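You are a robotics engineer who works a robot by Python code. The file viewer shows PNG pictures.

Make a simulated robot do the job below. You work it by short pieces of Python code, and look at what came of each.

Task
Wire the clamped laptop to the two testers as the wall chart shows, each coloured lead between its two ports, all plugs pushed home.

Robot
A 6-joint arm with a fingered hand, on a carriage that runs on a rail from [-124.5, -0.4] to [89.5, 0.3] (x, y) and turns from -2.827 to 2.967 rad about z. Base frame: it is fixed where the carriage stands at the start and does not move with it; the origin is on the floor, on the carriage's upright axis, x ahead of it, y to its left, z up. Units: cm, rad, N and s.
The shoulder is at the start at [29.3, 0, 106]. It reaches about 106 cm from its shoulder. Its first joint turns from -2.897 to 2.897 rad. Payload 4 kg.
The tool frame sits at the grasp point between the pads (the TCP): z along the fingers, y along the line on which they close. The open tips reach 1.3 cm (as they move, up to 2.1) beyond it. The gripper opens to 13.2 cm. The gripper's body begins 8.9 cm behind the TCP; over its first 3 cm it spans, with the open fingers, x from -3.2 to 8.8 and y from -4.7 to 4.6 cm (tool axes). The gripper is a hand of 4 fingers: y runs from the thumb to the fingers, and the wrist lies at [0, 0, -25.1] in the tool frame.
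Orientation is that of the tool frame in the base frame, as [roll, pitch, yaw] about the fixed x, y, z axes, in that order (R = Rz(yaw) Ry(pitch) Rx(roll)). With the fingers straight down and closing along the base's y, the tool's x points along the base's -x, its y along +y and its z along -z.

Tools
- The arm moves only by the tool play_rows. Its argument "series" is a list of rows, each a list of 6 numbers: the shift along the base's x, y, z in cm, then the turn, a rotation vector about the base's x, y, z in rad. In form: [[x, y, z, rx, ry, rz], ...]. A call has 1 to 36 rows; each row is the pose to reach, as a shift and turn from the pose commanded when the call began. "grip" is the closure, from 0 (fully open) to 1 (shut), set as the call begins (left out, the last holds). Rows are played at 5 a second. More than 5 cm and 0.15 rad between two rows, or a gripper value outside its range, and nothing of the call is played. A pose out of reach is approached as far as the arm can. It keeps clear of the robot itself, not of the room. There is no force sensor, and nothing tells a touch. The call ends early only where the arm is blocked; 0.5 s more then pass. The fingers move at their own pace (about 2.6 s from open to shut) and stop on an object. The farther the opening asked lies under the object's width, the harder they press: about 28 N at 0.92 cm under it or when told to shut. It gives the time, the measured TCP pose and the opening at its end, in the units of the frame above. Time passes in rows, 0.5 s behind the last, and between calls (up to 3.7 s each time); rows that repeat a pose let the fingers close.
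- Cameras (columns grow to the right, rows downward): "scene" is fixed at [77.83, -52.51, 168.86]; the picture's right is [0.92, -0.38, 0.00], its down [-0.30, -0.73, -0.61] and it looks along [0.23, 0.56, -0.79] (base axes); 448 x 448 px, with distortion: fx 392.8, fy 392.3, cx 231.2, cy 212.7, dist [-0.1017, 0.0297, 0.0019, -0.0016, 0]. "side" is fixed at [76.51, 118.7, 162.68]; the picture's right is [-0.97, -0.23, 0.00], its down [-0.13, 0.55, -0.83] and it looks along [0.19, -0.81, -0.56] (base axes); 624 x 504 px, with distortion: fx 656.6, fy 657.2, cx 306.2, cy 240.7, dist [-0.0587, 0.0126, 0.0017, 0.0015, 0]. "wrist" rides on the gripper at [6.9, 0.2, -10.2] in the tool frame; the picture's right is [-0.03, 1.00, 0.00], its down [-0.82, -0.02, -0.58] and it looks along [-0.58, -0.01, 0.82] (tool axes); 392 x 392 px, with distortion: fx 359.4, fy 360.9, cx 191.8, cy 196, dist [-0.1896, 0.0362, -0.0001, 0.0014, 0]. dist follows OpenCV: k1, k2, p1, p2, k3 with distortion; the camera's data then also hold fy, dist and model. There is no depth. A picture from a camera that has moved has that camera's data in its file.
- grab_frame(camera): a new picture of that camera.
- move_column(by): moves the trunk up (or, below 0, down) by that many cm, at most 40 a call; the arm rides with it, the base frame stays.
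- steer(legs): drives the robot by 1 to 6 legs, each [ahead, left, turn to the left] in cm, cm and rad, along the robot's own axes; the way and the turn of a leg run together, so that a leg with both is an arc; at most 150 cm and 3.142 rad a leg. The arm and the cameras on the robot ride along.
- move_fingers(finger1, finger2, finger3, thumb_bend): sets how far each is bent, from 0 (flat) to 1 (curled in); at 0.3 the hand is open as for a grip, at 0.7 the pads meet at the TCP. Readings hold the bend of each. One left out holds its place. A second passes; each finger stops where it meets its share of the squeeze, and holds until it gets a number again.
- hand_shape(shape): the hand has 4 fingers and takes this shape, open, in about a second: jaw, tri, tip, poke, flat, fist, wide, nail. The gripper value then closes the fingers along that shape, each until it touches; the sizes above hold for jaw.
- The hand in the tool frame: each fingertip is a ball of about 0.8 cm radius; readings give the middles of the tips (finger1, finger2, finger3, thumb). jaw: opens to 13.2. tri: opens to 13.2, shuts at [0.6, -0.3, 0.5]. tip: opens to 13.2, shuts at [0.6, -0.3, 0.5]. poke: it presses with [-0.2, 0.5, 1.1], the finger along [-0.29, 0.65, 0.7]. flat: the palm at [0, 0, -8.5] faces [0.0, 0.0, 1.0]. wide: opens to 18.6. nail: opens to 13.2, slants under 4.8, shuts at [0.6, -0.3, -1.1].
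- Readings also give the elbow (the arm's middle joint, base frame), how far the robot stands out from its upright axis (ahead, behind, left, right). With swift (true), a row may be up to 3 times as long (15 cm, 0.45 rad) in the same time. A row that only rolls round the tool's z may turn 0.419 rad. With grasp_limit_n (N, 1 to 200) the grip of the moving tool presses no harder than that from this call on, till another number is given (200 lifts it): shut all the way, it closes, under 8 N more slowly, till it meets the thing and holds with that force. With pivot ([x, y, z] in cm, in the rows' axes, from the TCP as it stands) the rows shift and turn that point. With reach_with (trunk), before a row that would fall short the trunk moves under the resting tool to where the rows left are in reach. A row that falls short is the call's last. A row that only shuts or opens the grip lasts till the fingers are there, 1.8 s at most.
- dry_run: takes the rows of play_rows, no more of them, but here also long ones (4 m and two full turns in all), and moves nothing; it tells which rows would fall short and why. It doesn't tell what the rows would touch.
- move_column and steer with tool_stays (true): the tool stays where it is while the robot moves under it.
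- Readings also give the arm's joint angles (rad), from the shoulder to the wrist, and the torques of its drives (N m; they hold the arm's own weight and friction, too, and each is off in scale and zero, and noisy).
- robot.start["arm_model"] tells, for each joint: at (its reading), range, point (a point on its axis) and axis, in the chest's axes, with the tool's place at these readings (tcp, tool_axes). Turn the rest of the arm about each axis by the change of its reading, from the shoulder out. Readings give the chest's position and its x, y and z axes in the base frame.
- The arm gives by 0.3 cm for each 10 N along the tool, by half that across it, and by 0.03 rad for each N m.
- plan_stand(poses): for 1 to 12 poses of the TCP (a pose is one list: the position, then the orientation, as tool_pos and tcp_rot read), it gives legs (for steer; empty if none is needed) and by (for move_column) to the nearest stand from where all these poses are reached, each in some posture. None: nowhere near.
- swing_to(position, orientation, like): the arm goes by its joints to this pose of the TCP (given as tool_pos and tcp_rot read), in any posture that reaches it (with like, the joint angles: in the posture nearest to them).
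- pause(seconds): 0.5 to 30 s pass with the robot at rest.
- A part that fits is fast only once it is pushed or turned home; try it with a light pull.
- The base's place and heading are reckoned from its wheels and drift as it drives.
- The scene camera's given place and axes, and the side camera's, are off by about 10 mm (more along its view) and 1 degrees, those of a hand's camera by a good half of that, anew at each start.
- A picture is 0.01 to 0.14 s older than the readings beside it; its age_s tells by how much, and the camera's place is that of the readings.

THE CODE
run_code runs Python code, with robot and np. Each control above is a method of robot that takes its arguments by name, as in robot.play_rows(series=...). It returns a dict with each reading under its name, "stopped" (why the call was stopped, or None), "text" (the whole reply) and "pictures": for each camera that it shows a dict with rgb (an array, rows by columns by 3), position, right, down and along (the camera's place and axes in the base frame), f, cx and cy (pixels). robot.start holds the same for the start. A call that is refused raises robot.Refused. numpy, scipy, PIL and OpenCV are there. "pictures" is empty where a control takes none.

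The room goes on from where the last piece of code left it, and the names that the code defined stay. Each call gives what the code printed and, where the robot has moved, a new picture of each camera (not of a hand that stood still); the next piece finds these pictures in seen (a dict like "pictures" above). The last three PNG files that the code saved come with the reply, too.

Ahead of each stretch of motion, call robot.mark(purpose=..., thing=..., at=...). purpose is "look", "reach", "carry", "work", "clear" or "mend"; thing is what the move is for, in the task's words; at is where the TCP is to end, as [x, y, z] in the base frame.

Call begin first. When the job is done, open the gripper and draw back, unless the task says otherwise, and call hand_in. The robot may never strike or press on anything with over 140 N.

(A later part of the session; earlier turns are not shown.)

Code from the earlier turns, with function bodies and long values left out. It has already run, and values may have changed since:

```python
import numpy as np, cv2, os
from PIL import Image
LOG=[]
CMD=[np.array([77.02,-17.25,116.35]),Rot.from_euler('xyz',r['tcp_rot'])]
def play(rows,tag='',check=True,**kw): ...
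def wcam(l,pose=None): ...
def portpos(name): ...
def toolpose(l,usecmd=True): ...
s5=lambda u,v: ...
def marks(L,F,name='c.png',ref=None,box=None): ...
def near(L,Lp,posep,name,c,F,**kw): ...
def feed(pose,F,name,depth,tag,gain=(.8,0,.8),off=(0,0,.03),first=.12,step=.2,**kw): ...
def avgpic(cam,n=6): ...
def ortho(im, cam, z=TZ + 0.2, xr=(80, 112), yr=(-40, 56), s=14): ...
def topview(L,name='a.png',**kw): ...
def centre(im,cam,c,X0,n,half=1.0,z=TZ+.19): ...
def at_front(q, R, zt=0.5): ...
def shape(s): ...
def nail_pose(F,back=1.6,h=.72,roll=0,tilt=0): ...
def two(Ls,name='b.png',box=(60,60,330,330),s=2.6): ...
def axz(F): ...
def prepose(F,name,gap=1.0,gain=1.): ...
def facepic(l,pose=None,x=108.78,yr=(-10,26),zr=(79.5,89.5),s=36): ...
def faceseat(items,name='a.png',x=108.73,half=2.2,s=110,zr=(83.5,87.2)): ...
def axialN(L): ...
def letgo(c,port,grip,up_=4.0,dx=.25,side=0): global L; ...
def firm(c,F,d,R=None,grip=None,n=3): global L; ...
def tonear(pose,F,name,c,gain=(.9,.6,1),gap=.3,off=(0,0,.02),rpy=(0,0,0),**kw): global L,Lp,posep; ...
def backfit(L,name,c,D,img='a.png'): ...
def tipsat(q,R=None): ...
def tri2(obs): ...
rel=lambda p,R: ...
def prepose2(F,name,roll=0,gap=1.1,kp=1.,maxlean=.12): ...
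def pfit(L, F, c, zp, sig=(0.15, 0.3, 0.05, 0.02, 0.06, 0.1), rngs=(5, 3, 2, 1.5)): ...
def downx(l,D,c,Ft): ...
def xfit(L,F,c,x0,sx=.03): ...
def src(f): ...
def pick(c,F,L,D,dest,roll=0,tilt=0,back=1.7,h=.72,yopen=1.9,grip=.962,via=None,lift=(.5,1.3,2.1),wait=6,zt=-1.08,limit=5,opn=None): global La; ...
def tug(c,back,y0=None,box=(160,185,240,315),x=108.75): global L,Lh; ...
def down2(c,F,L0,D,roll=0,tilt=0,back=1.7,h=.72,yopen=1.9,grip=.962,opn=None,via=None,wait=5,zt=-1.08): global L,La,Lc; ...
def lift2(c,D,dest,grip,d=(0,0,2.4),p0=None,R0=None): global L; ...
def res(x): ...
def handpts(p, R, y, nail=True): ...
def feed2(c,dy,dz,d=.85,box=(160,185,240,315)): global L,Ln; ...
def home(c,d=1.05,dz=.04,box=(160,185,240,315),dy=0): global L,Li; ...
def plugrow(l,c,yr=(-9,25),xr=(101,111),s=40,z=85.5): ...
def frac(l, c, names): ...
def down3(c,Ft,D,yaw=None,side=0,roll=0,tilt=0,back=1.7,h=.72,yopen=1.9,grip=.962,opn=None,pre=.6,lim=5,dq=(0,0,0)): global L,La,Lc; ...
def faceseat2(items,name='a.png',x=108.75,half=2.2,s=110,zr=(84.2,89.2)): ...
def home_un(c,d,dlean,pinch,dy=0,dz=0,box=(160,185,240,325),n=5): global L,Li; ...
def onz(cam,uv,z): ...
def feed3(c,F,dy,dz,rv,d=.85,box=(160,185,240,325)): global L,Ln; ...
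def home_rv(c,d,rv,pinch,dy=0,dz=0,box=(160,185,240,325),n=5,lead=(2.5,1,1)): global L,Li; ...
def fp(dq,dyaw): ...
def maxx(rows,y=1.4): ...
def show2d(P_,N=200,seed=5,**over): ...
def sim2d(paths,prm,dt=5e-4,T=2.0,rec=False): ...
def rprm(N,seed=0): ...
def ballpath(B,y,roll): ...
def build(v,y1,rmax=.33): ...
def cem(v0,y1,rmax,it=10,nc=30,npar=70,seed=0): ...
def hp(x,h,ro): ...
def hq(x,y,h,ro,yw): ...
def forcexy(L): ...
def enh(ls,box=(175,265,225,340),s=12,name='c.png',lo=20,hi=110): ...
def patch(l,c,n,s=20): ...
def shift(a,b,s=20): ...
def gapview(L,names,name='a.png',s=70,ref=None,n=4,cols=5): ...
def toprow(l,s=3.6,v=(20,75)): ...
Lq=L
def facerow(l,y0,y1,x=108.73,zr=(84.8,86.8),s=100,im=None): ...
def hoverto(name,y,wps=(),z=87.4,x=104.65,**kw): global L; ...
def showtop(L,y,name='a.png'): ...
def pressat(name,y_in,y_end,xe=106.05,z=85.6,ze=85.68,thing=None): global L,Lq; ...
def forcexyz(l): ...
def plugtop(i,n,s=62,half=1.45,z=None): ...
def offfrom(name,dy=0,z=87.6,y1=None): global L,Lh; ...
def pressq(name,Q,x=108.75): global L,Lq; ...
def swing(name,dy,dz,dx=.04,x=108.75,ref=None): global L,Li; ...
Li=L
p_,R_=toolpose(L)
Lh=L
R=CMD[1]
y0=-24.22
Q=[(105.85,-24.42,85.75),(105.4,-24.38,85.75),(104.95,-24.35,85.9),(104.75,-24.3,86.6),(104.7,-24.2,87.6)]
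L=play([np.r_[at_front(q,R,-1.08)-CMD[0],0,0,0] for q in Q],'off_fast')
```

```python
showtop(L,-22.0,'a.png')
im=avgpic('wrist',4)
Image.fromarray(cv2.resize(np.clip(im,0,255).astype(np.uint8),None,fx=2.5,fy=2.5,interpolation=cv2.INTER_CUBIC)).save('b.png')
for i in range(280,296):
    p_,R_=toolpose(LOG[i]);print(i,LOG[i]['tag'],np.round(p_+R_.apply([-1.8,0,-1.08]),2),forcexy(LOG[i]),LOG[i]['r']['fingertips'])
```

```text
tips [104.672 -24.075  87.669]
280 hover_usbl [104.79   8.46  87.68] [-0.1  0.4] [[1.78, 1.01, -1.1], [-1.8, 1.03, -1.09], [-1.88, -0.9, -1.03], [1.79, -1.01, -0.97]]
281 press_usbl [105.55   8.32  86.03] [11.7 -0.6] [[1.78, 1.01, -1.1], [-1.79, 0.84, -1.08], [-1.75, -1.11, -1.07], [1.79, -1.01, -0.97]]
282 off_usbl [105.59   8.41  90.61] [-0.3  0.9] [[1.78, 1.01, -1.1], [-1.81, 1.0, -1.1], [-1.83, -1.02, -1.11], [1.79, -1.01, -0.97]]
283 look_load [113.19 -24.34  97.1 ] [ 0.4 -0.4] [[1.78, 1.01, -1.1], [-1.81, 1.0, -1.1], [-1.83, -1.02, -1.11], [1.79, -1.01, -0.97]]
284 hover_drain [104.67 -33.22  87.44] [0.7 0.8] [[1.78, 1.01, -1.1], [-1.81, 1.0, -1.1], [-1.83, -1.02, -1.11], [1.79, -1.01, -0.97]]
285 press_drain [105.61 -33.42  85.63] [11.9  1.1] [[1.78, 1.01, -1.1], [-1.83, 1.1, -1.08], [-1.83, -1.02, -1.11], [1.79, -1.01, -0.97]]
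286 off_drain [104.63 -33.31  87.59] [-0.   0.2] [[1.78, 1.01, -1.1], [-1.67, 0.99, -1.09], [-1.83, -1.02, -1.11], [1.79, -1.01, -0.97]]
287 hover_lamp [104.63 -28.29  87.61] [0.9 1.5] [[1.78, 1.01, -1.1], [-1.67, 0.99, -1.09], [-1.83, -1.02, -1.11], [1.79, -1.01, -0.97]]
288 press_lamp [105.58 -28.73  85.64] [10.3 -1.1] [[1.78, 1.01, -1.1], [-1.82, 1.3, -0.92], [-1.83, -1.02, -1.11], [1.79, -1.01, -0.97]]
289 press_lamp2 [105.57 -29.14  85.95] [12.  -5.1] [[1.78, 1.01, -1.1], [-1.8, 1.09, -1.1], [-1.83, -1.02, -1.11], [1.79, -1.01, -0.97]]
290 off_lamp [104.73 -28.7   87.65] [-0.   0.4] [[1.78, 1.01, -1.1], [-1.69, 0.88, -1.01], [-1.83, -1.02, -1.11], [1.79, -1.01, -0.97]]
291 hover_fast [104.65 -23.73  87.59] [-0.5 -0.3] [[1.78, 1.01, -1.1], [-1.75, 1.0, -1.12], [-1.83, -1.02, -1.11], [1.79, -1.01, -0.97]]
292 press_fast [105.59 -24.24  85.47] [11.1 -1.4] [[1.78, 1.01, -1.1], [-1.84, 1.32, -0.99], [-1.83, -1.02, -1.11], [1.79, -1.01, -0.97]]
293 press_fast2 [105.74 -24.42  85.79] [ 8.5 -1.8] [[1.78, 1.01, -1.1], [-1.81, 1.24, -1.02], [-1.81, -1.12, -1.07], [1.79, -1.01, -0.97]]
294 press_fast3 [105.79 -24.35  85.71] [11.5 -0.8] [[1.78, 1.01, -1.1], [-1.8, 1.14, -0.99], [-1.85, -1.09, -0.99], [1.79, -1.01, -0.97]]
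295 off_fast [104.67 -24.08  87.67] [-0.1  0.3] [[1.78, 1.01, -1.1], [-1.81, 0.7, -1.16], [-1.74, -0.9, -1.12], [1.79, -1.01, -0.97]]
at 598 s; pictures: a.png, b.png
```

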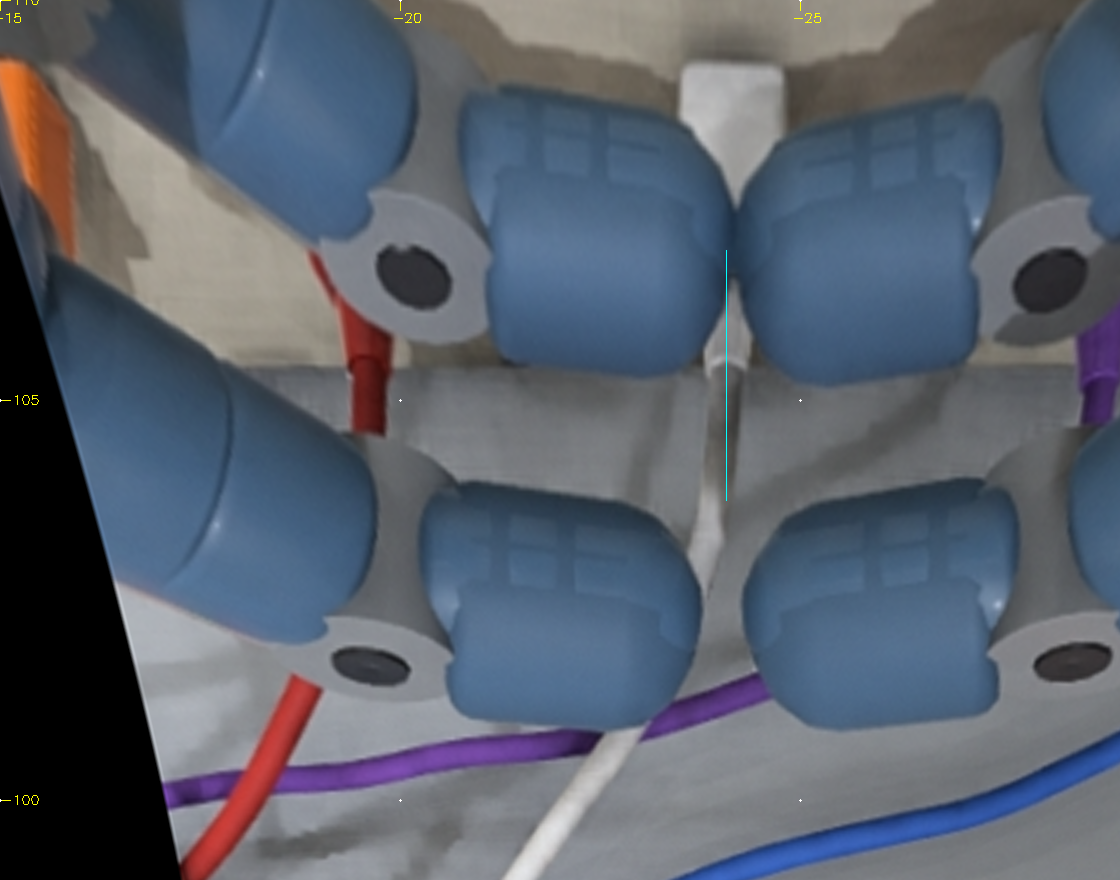

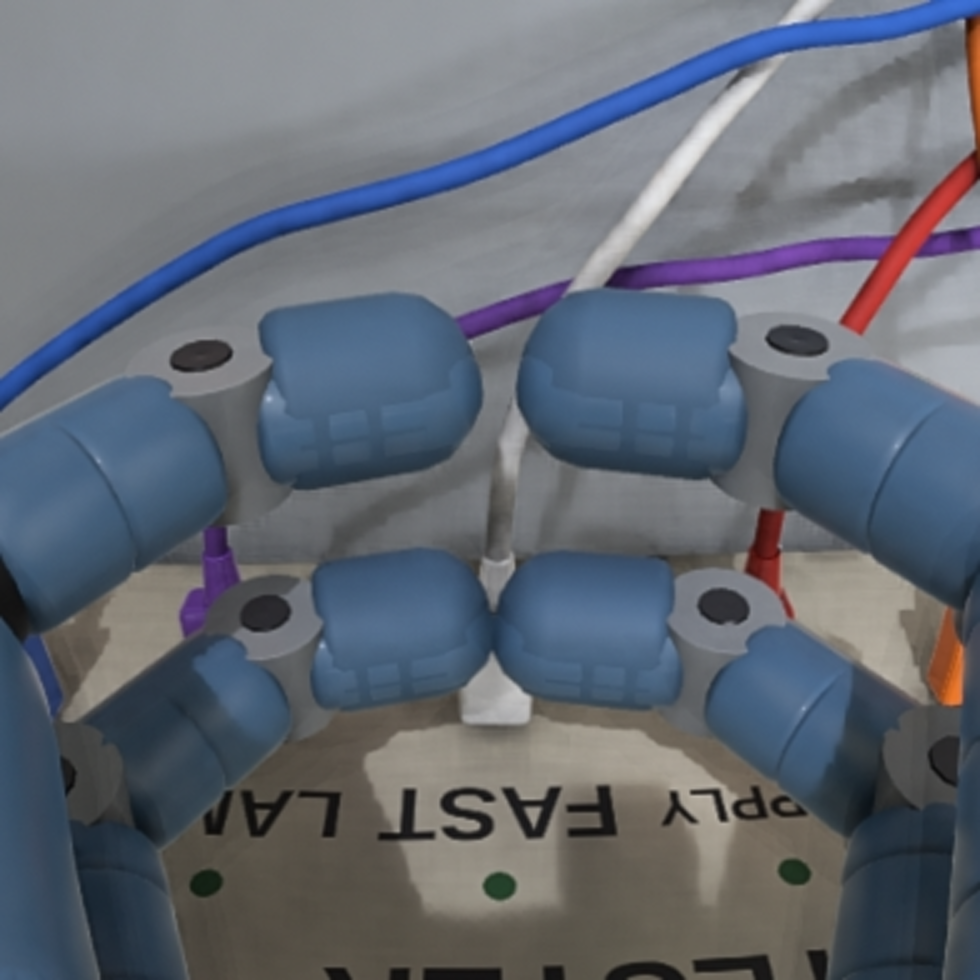

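```python
T_=[]
for i in [287,290,291,295]:
    Lx=LOG[i];t=ortho(Lx['p']['wrist']['rgb'],wcam(Lx),z=85.25,xr=(103.5,109.5),yr=(-30.3,-27.3),s=90).copy()
    cv2.putText(t,str(i),(100,30),0,.7,(0,255,255),2);T_.append(t)
A=np.hstack(T_)
T_=[]
for i in [290,291,295,287]:
    Lx=LOG[i];t=ortho(Lx['p']['wrist']['rgb'],wcam(Lx),z=85.25,xr=(103.5,109.5),yr=(-25.7,-22.7),s=90).copy()
    cv2.putText(t,str(i),(100,30),0,.7,(0,255,255),2);T_.append(t)
Image.fromarray(np.vstack([A,np.hstack(T_)])).save('a.png')
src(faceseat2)
```

```text
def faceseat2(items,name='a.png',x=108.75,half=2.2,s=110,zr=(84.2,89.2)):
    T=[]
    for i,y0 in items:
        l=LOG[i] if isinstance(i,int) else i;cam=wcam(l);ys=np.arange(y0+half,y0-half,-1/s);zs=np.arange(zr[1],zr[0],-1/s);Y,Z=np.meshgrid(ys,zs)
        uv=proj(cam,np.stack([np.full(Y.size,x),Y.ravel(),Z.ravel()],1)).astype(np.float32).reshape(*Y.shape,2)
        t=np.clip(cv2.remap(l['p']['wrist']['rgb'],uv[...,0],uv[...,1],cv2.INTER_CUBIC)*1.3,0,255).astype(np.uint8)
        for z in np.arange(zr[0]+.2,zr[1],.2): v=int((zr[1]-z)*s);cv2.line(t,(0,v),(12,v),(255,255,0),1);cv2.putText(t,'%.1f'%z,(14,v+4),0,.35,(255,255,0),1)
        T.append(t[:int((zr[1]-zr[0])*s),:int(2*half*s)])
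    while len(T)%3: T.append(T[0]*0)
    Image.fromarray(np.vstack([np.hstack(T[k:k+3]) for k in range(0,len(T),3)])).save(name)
at 598 s; pictures: a.png
```

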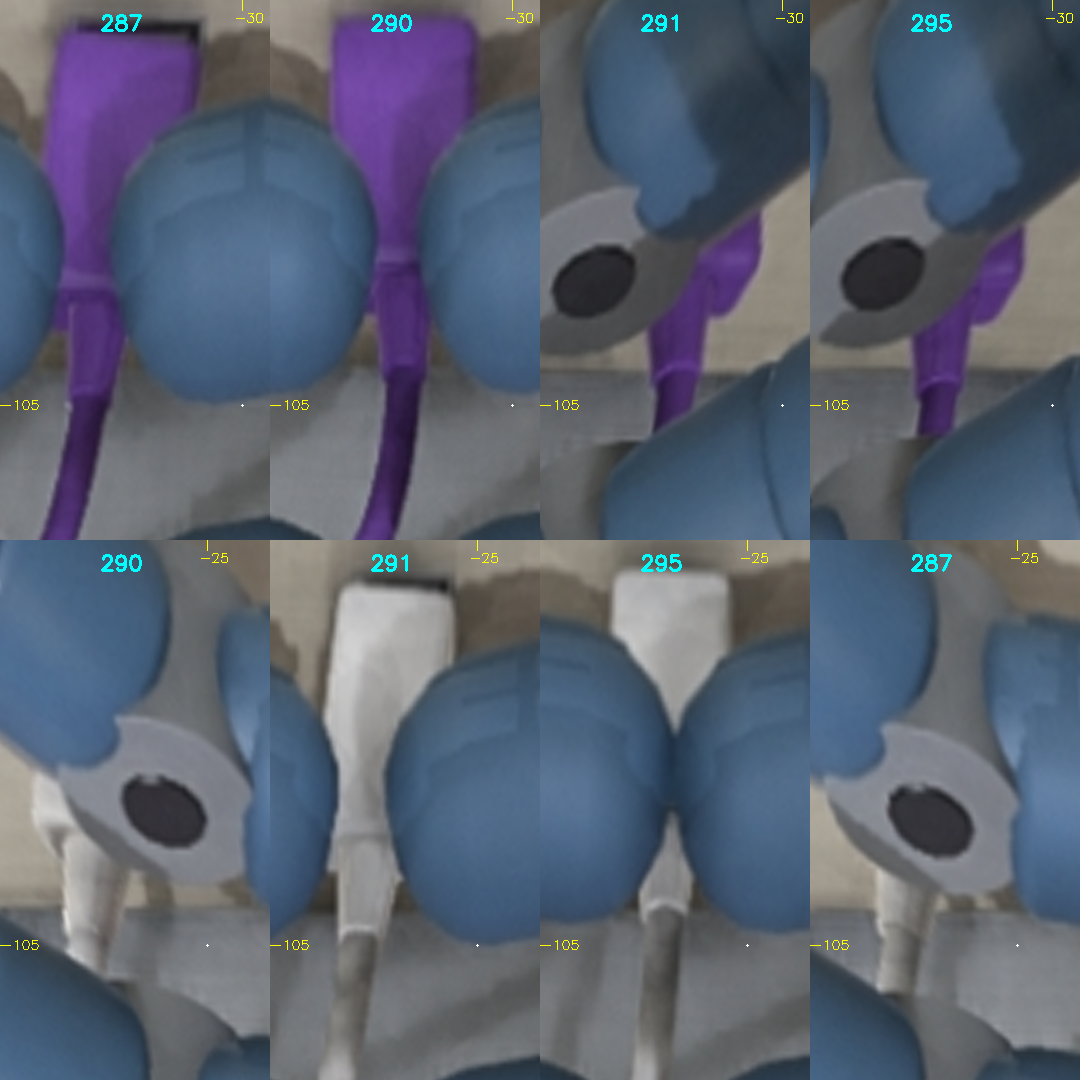

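```python
hoverto('SUPPLY',-19.62,z=87.55);print(L['r']['fingertips'])
faceseat2([(L,-19.62)],name='b.png',x=108.75,zr=(84.4,88.4))
```

```text
[105.  104.9]
{'stopped': None, 'time': 599.2, 'tool_pos': [102.85, -19.47, 86.59], 'tcp_rot': [3.141, -0.078, -3.141], 'width': 0.42, 'bend': [0.74, 0.74, 0.74, 0.59], 'fingertips': [[1.78, 1.01, -1.1], [-1.82, 0.99, -1.15], [-1.84, -1.03, -1.13], [1.79, -1.01, -0.97]], 'joint angles': [0.36, 0.641, 0.0, 1.791, -0.037, 0.784, -1.904], 'joint torques': [-0.1, -21.08, 0.01, -9.89, 0.08, 0.01, -0.04]}
cmd [102.769 -19.62   86.617] meas-cmd [ 0.081  0.15  -0.027] [0.001, -0.002, 0.001] log 296
tips [104.689 -19.579  87.597]
[[1.78, 1.01, -1.1], [-1.82, 0.99, -1.15], [-1.84, -1.03, -1.13], [1.79, -1.01, -0.97]]
at 599 s; pictures: scene, wrist, side, a.png, b.png
```

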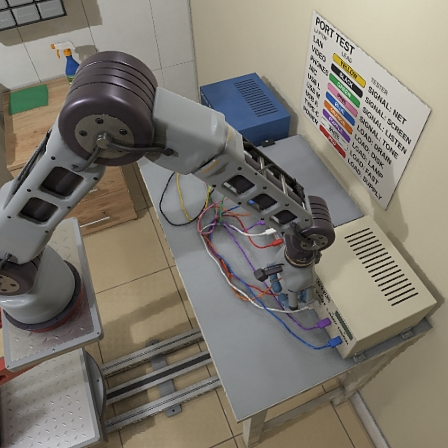

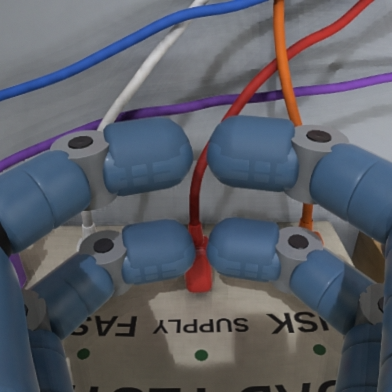

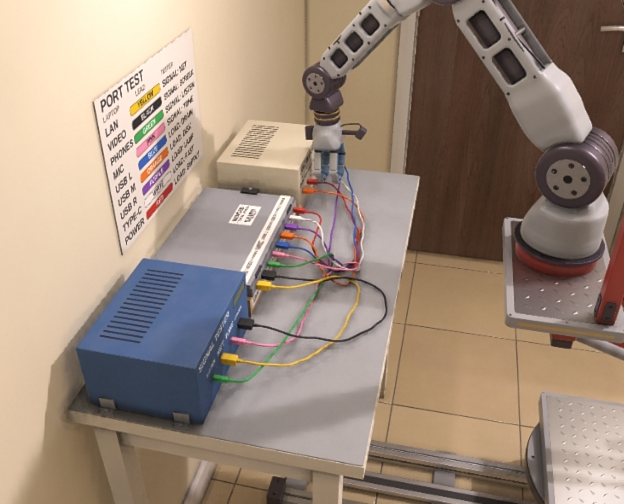

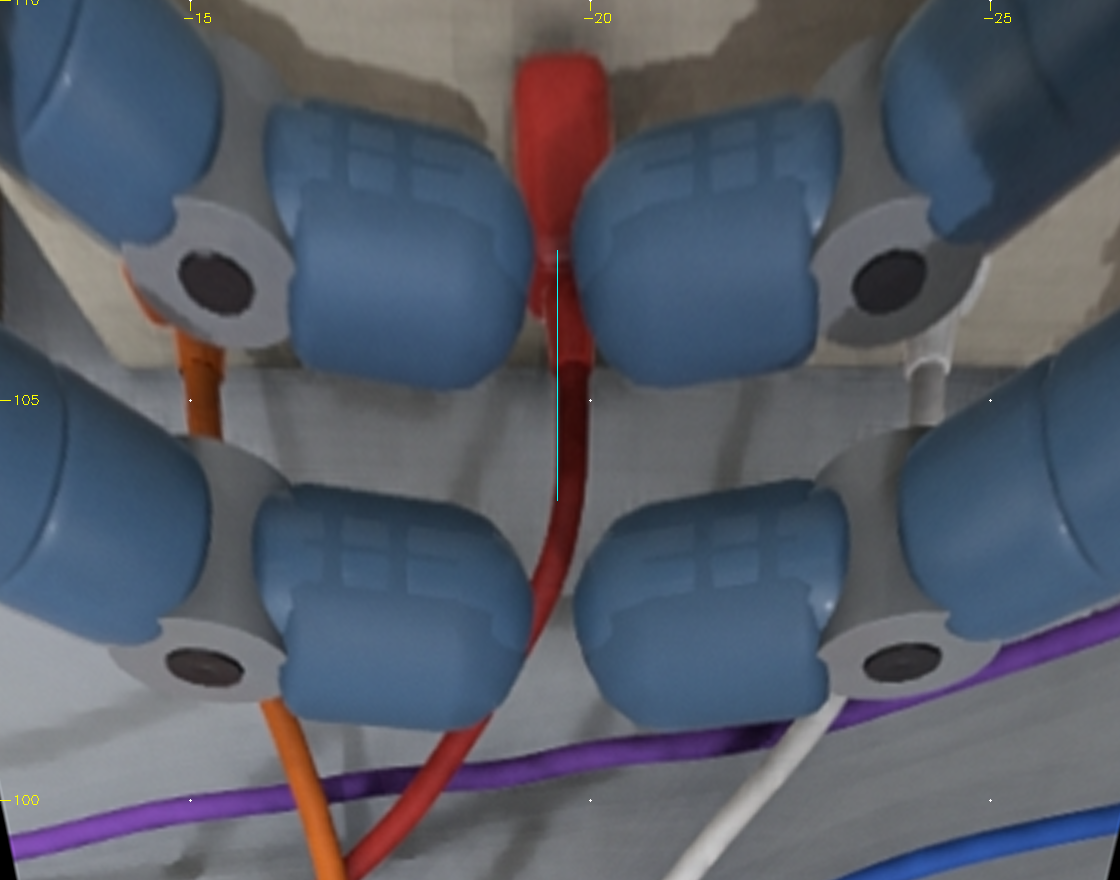

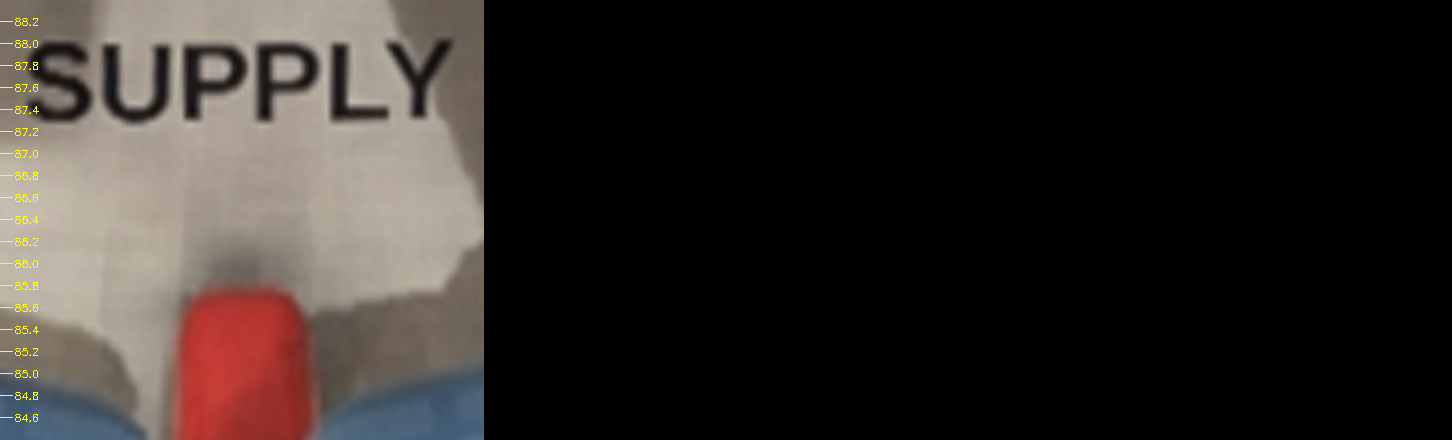

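```python
pressq('SUPPLY',[(104.7,-19.78,86.5),(104.82,-19.82,85.62),(105.15,-19.8,85.42),(105.5,-19.72,85.42),(105.8,-19.62,85.48),(106.05,-19.58,85.55)]);print(L['r']['fingertips'])
```

```text
{'stopped': None, 'time': 600.6, 'tool_pos': [103.71, -19.54, 84.51], 'tcp_rot': [3.136, -0.083, -3.139], 'width': 0.4, 'bend': [0.74, 0.73, 0.73, 0.59], 'fingertips': [[1.78, 1.01, -1.1], [-1.71, 1.03, -1.01], [-1.78, -1.13, -1.03], [1.79, -1.01, -0.97]], 'joint angles': [0.353, 0.693, 0.0, 1.759, -0.033, 0.768, -1.902], 'joint torques': [-1.67, -23.06, -0.11, -16.89, 0.56, -1.9, 0.01]}
cmd [104.169 -19.58   84.617] meas-cmd [-0.459  0.04  -0.107] [0.006, 0.003, 0.002] log 297
[8.  0.3] [105.658 -19.516  85.502]
tips [105.658 -19.516  85.502]
[[1.78, 1.01, -1.1], [-1.71, 1.03, -1.01], [-1.78, -1.13, -1.03], [1.79, -1.01, -0.97]]
at 601 s; pictures: scene, wrist, side, b.png, a.png
```

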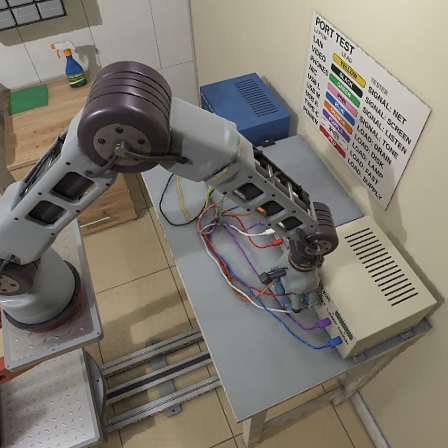

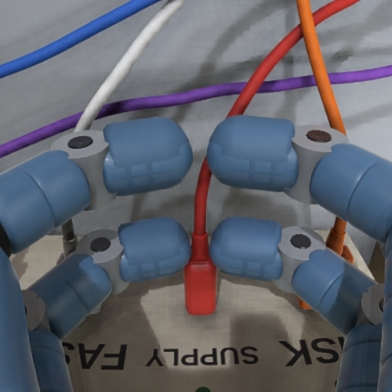

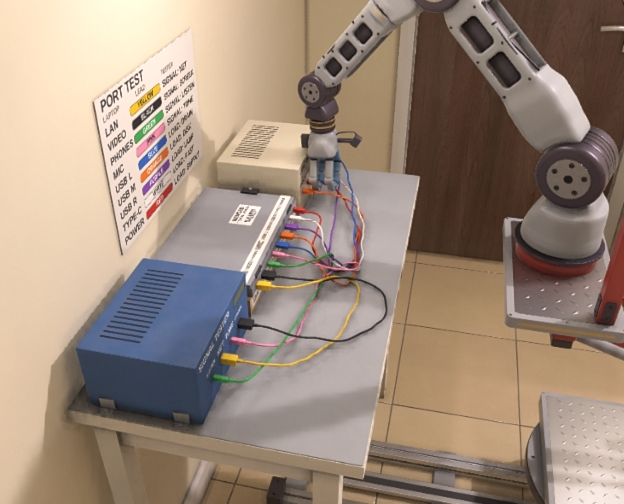

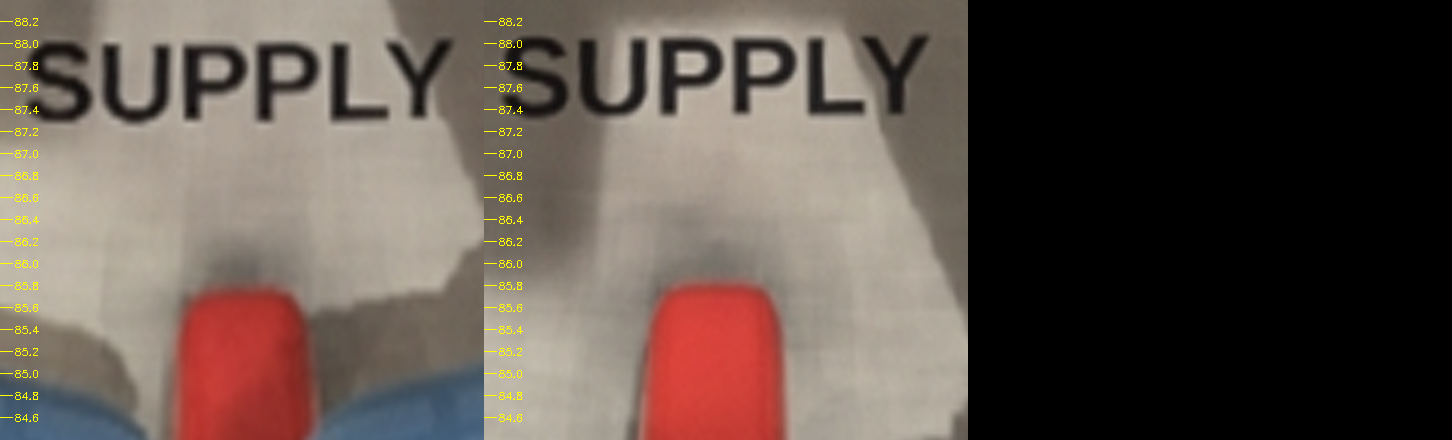

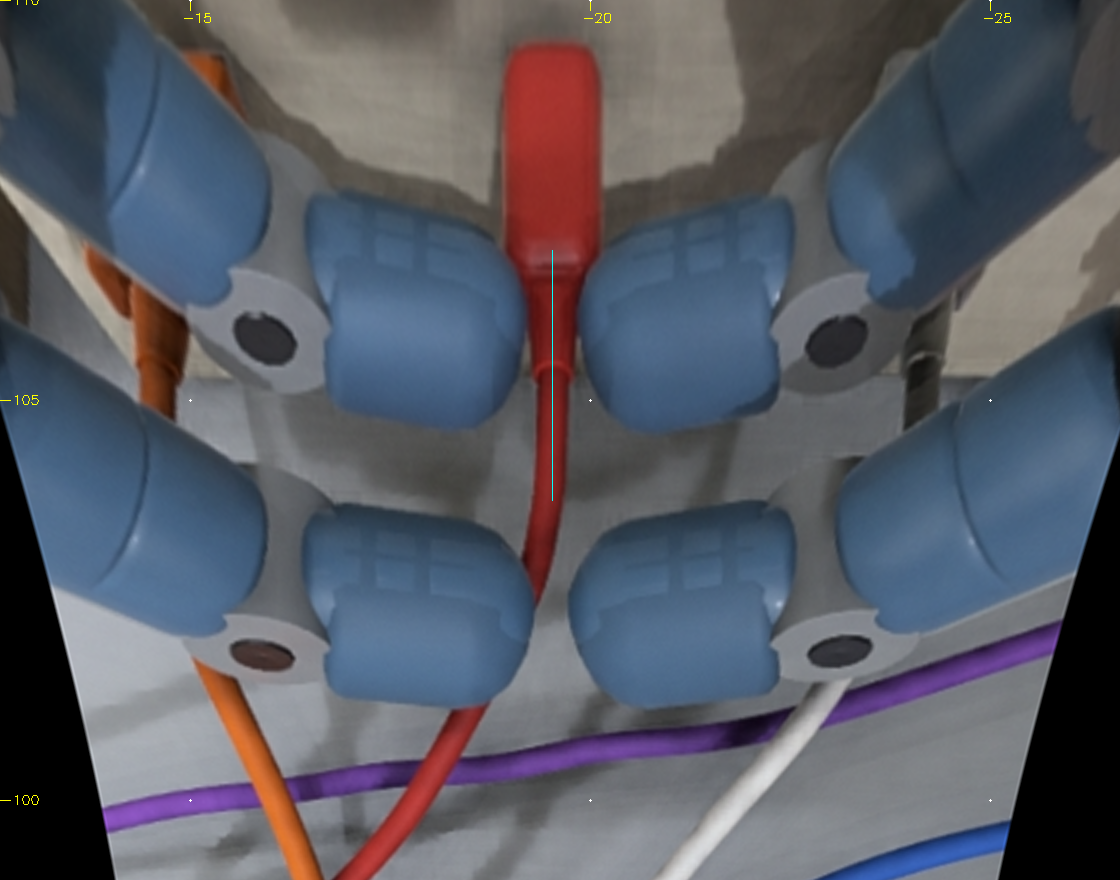

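```python
Li=L;L=play([[.1,-.03,.06,0,0,0],[.2,-.05,.1,0,0,0]],'press_supply2');p_,R_=toolpose(L);print(forcexy(L),p_+R_.apply([-1.8,0,-1.08]),L['r']['fingertips'])
faceseat2([(Li,-19.62),(L,-19.62)],name='b.png',x=108.75,zr=(84.4,88.4));showtop(L,-19.62)
```

```text
{'stopped': None, 'time': 601.6, 'tool_pos': [103.73, -19.59, 84.56], 'tcp_rot': [3.136, -0.084, -3.141], 'width': 0.41, 'bend': [0.74, 0.73, 0.73, 0.59], 'fingertips': [[1.78, 1.01, -1.1], [-1.71, 1.03, -1.01], [-1.78, -1.13, -1.03], [1.79, -1.01, -0.97]], 'joint angles': [0.353, 0.693, 0.0, 1.756, -0.035, 0.773, -1.899], 'joint torques': [-3.23, -25.07, -0.16, -20.03, 0.75, -2.8, -0.03]}
cmd [104.369 -19.63   84.717] meas-cmd [-0.639  0.04  -0.157] [0.006, 0.004, 0.0] log 298
[12.3  1.7] [105.652 -19.569  85.55 ] [[1.78, 1.01, -1.1], [-1.71, 1.03, -1.01], [-1.78, -1.13, -1.03], [1.79, -1.01, -0.97]]
tips [105.652 -19.569  85.55 ]
at 602 s; pictures: scene, wrist, side, b.png, a.png
```

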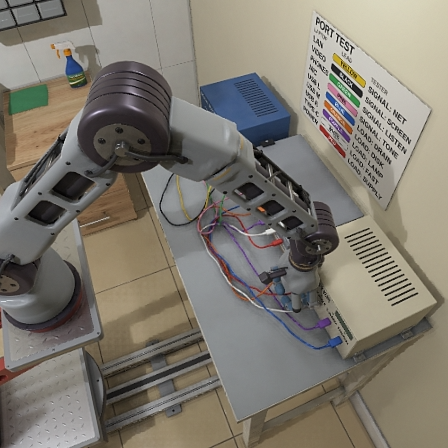

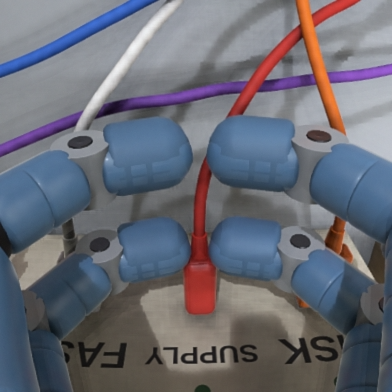

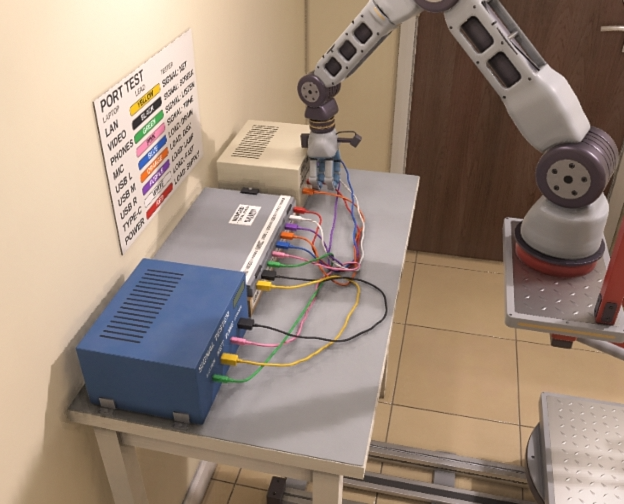

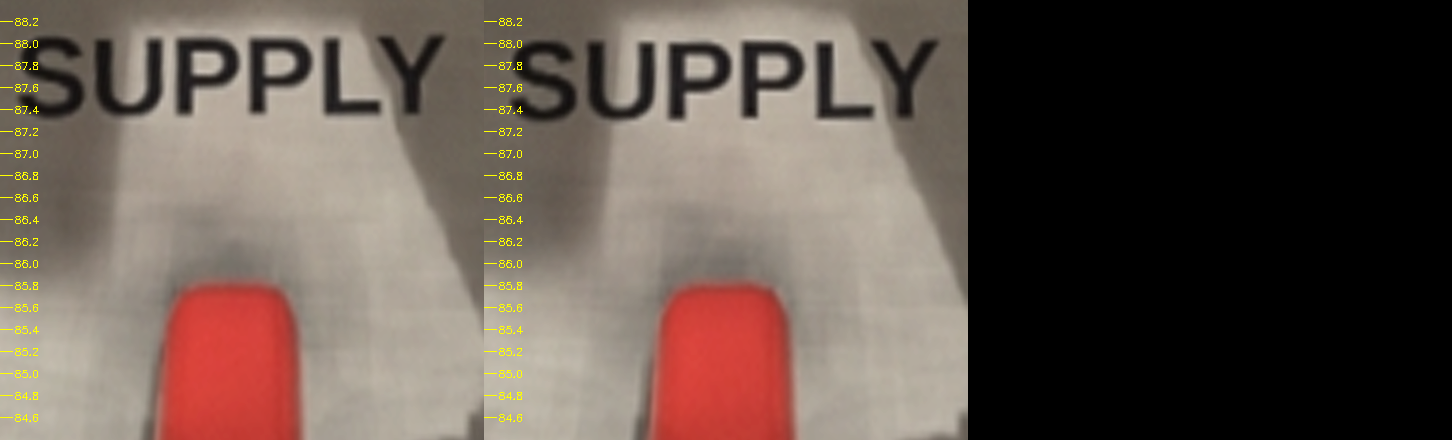

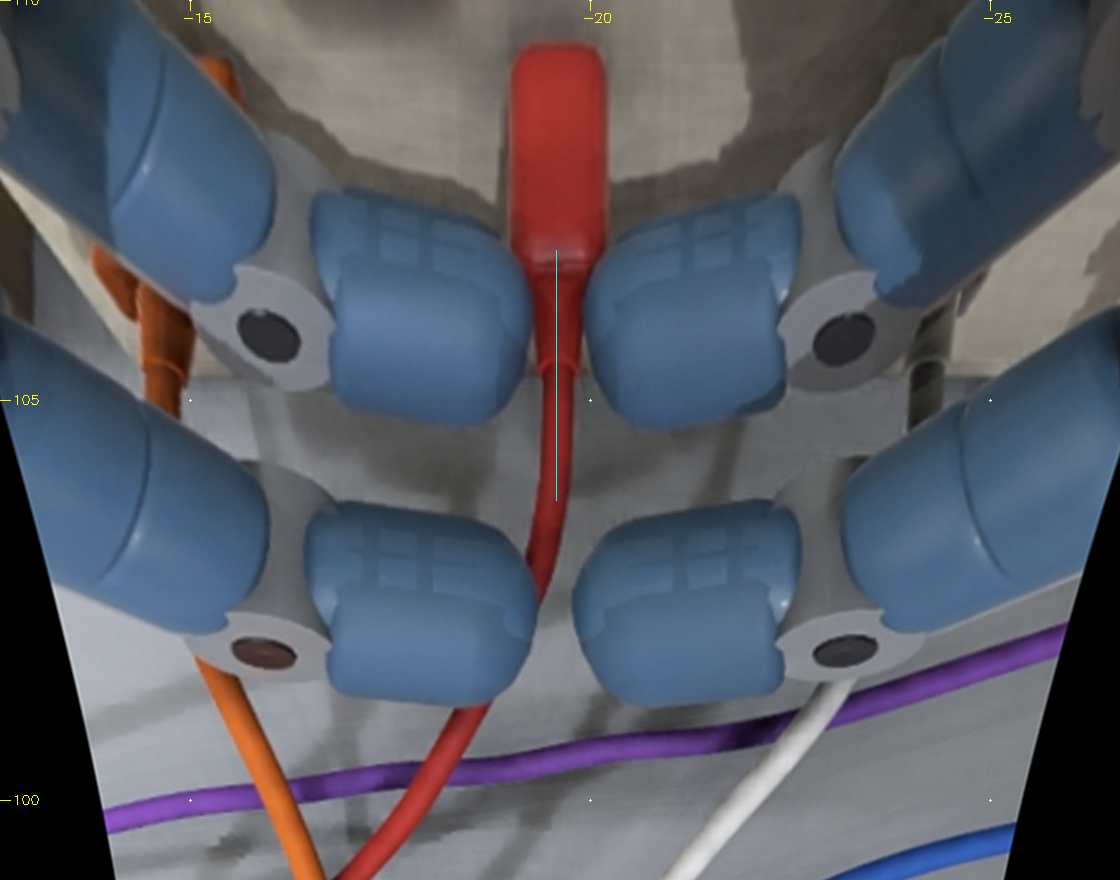

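```python
offfrom('SUPPLY');print(L['r']['fingertips'])
```

```text
{'stopped': None, 'time': 603.1, 'tool_pos': [102.7, -19.45, 86.8], 'tcp_rot': [3.139, -0.079, -3.14], 'width': 0.39, 'bend': [0.74, 0.74, 0.74, 0.59], 'fingertips': [[1.78, 1.01, -1.1], [-1.92, 0.97, -1.11], [-1.8, -0.89, -1.09], [1.79, -1.01, -0.97]], 'joint angles': [0.358, 0.639, 0.0, 1.792, -0.035, 0.785, -1.906], 'joint torques': [-0.28, -20.98, -0.25, -10.35, -0.02, 0.12, -0.04]}
cmd [102.819 -19.57   86.667] meas-cmd [-0.119  0.12   0.133] [0.003, -0.001, 0.001] log 299
tips [104.635 -19.445  87.649]
[[1.78, 1.01, -1.1], [-1.92, 0.97, -1.11], [-1.8, -0.89, -1.09], [1.79, -1.01, -0.97]]
at 603 s; pictures: scene, wrist, side, b.png, a.png
```

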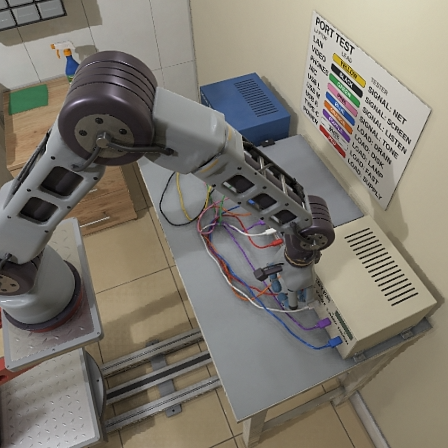

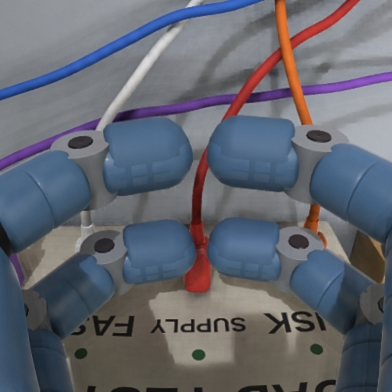

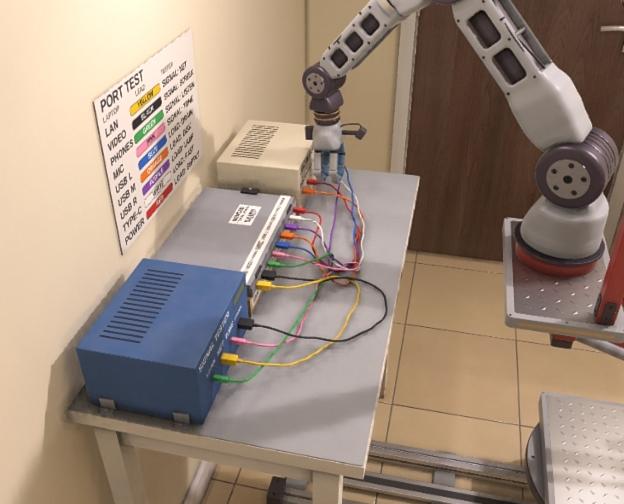

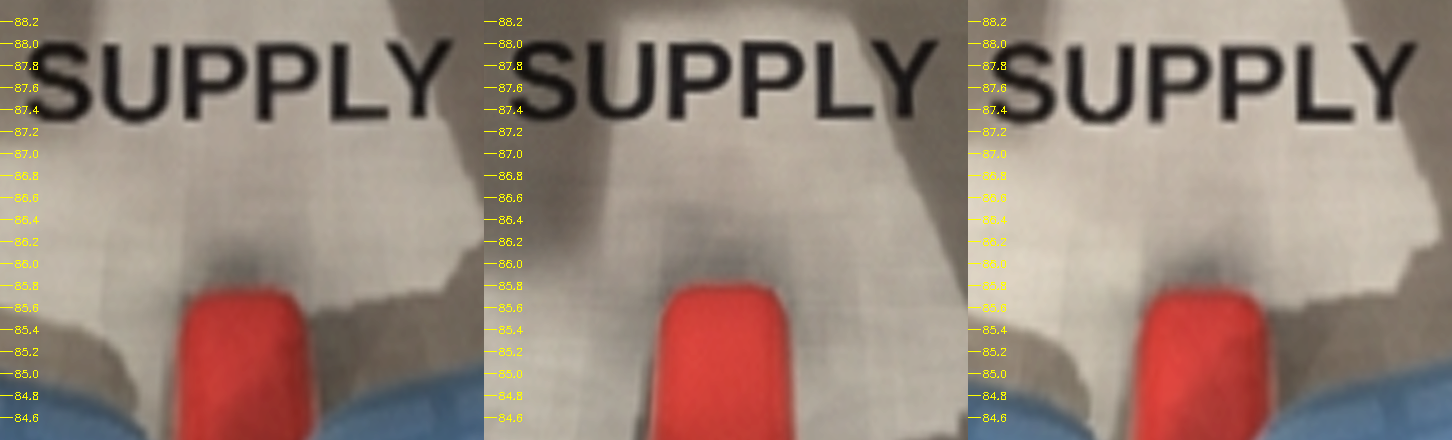

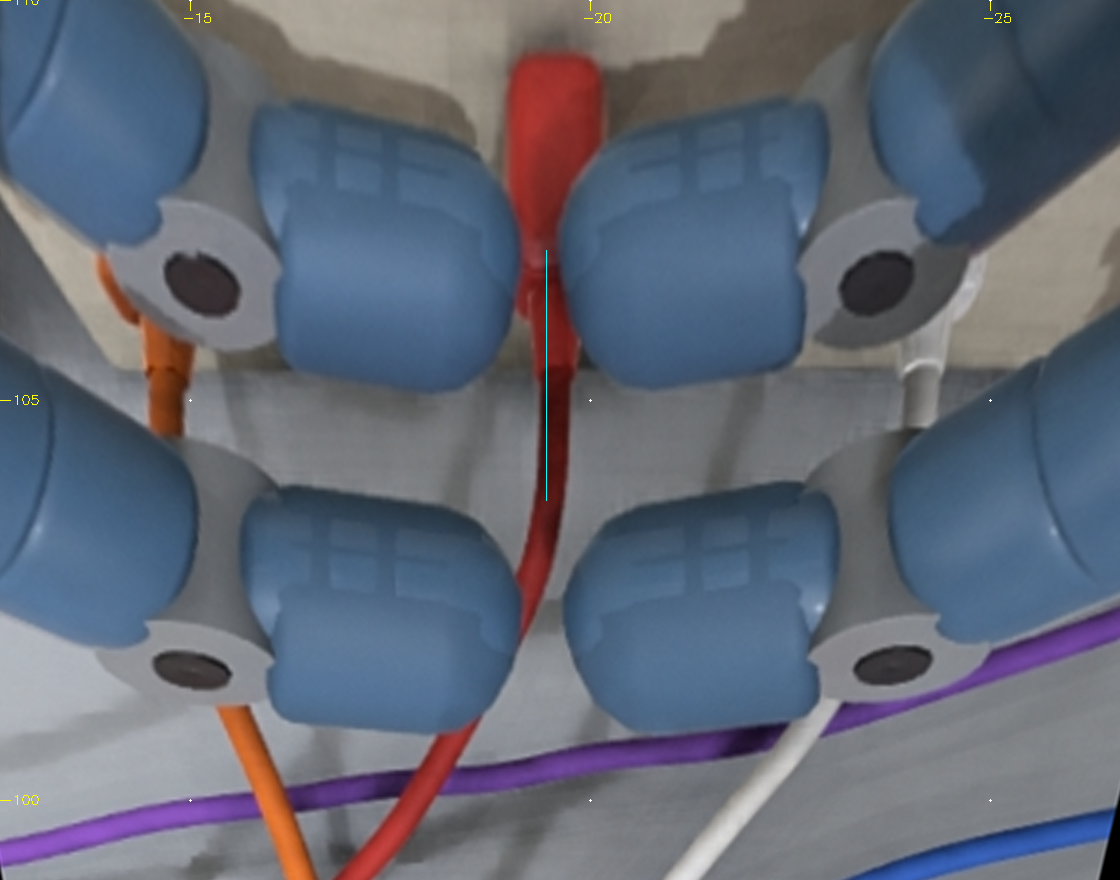

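```python
hoverto('DISK',-14.8,z=87.55);print(L['r']['fingertips'])
faceseat2([(L,-15.02)],name='b.png',x=108.75,zr=(84.4,88.4))
```

```text
[105.  104.9]
{'stopped': None, 'time': 603.9, 'tool_pos': [102.73, -14.72, 86.52], 'tcp_rot': [3.141, -0.08, -3.14], 'width': 0.39, 'bend': [0.74, 0.74, 0.74, 0.59], 'fingertips': [[1.78, 1.01, -1.1], [-1.92, 0.97, -1.11], [-1.82, -0.99, -1.12], [1.79, -1.01, -0.97]], 'joint angles': [0.276, 0.614, 0.0, 1.845, -0.03, 0.757, -1.827], 'joint torques': [-0.61, -20.58, -0.44, -9.92, 0.1, 0.04, -0.09]}
cmd [102.769 -14.8    86.617] meas-cmd [-0.039  0.08  -0.097] [0.001, 0.0, 0.002] log 300
tips [104.64  -14.737  87.513]
[[1.78, 1.01, -1.1], [-1.92, 0.97, -1.11], [-1.82, -0.99, -1.12], [1.79, -1.01, -0.97]]
at 604 s; pictures: scene, wrist, side, a.png, b.png
```

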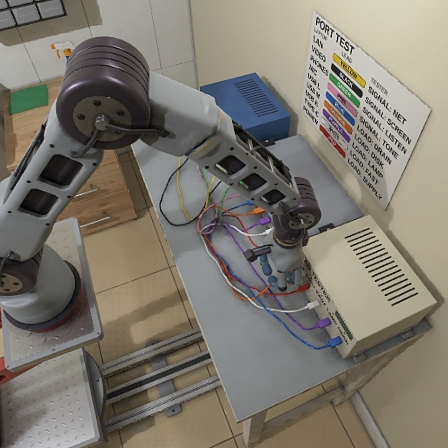

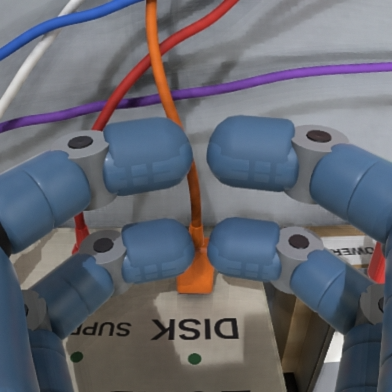

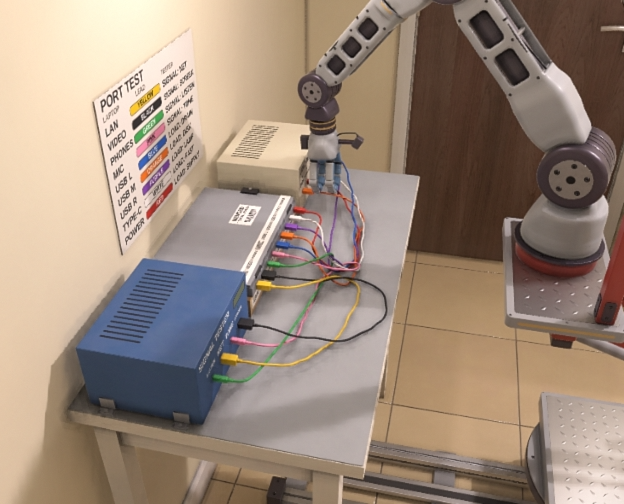

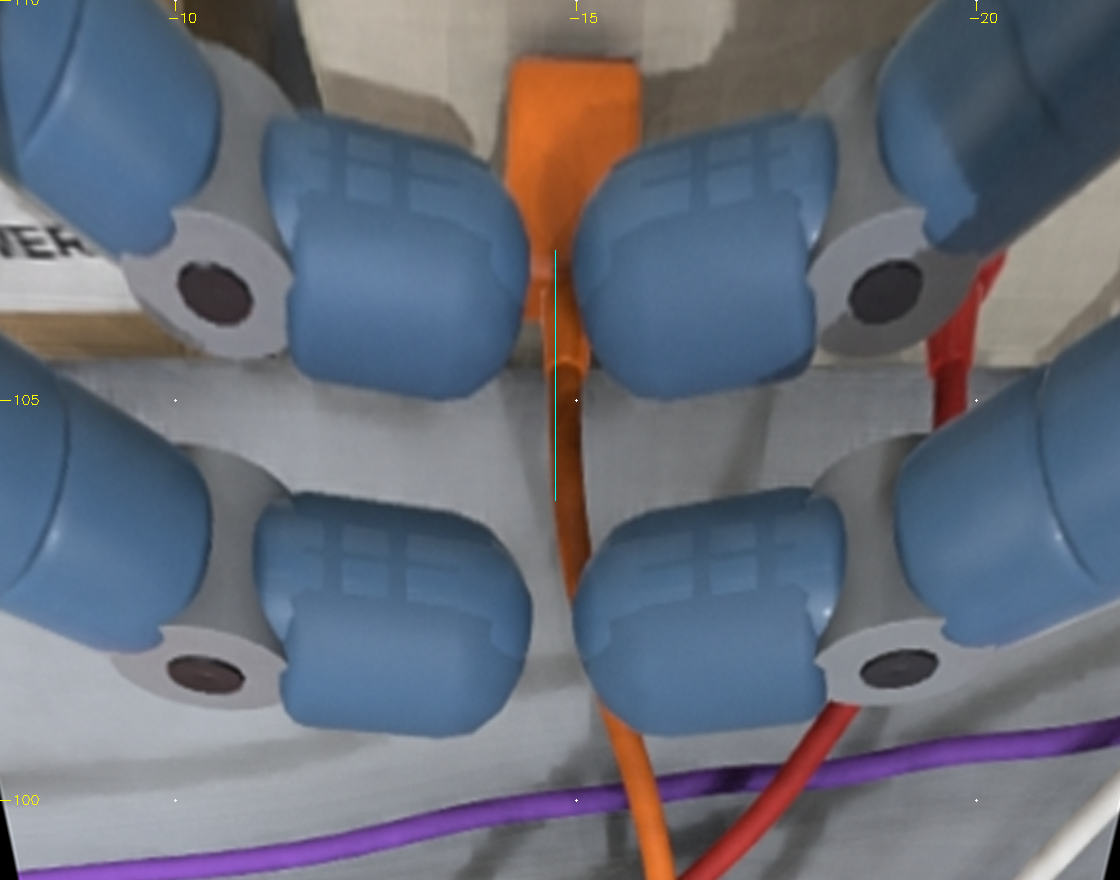

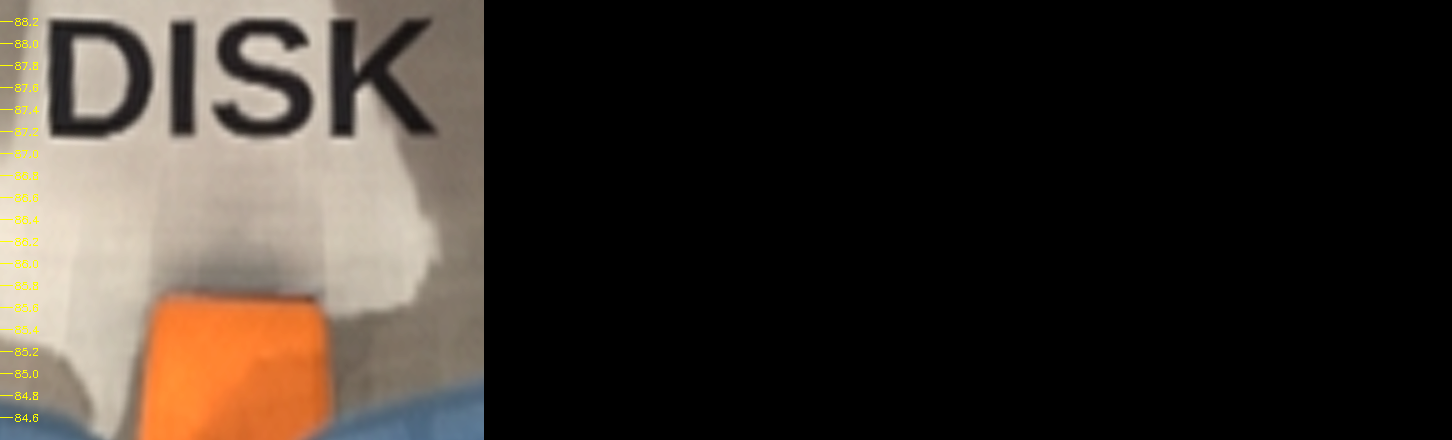

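```python
pressat('DISK',-14.92,-15.08,xe=106.08,z=85.62,ze=85.7);print(L['r']['fingertips'])
```

```text
{'stopped': None, 'time': 605.4, 'tool_pos': [103.74, -14.99, 84.67], 'tcp_rot': [3.136, -0.081, -3.139], 'width': 0.41, 'bend': [0.74, 0.73, 0.73, 0.59], 'fingertips': [[1.78, 1.01, -1.1], [-1.81, 1.13, -0.93], [-1.78, -1.06, -0.97], [1.79, -1.01, -0.97]], 'joint angles': [0.278, 0.667, 0.0, 1.81, -0.026, 0.745, -1.831], 'joint torques': [-1.86, -24.1, 0.08, -19.2, 0.53, -2.82, 0.04]}
cmd [104.199 -15.08   84.767] meas-cmd [-0.459  0.09  -0.097] [0.006, 0.001, 0.002] log 301
[11.5  0.3] [105.588 -15.02   85.575]
tips [105.588 -15.02   85.575]
[[1.78, 1.01, -1.1], [-1.81, 1.13, -0.93], [-1.78, -1.06, -0.97], [1.79, -1.01, -0.97]]
at 605 s; pictures: scene, wrist, side, b.png, a.png
```

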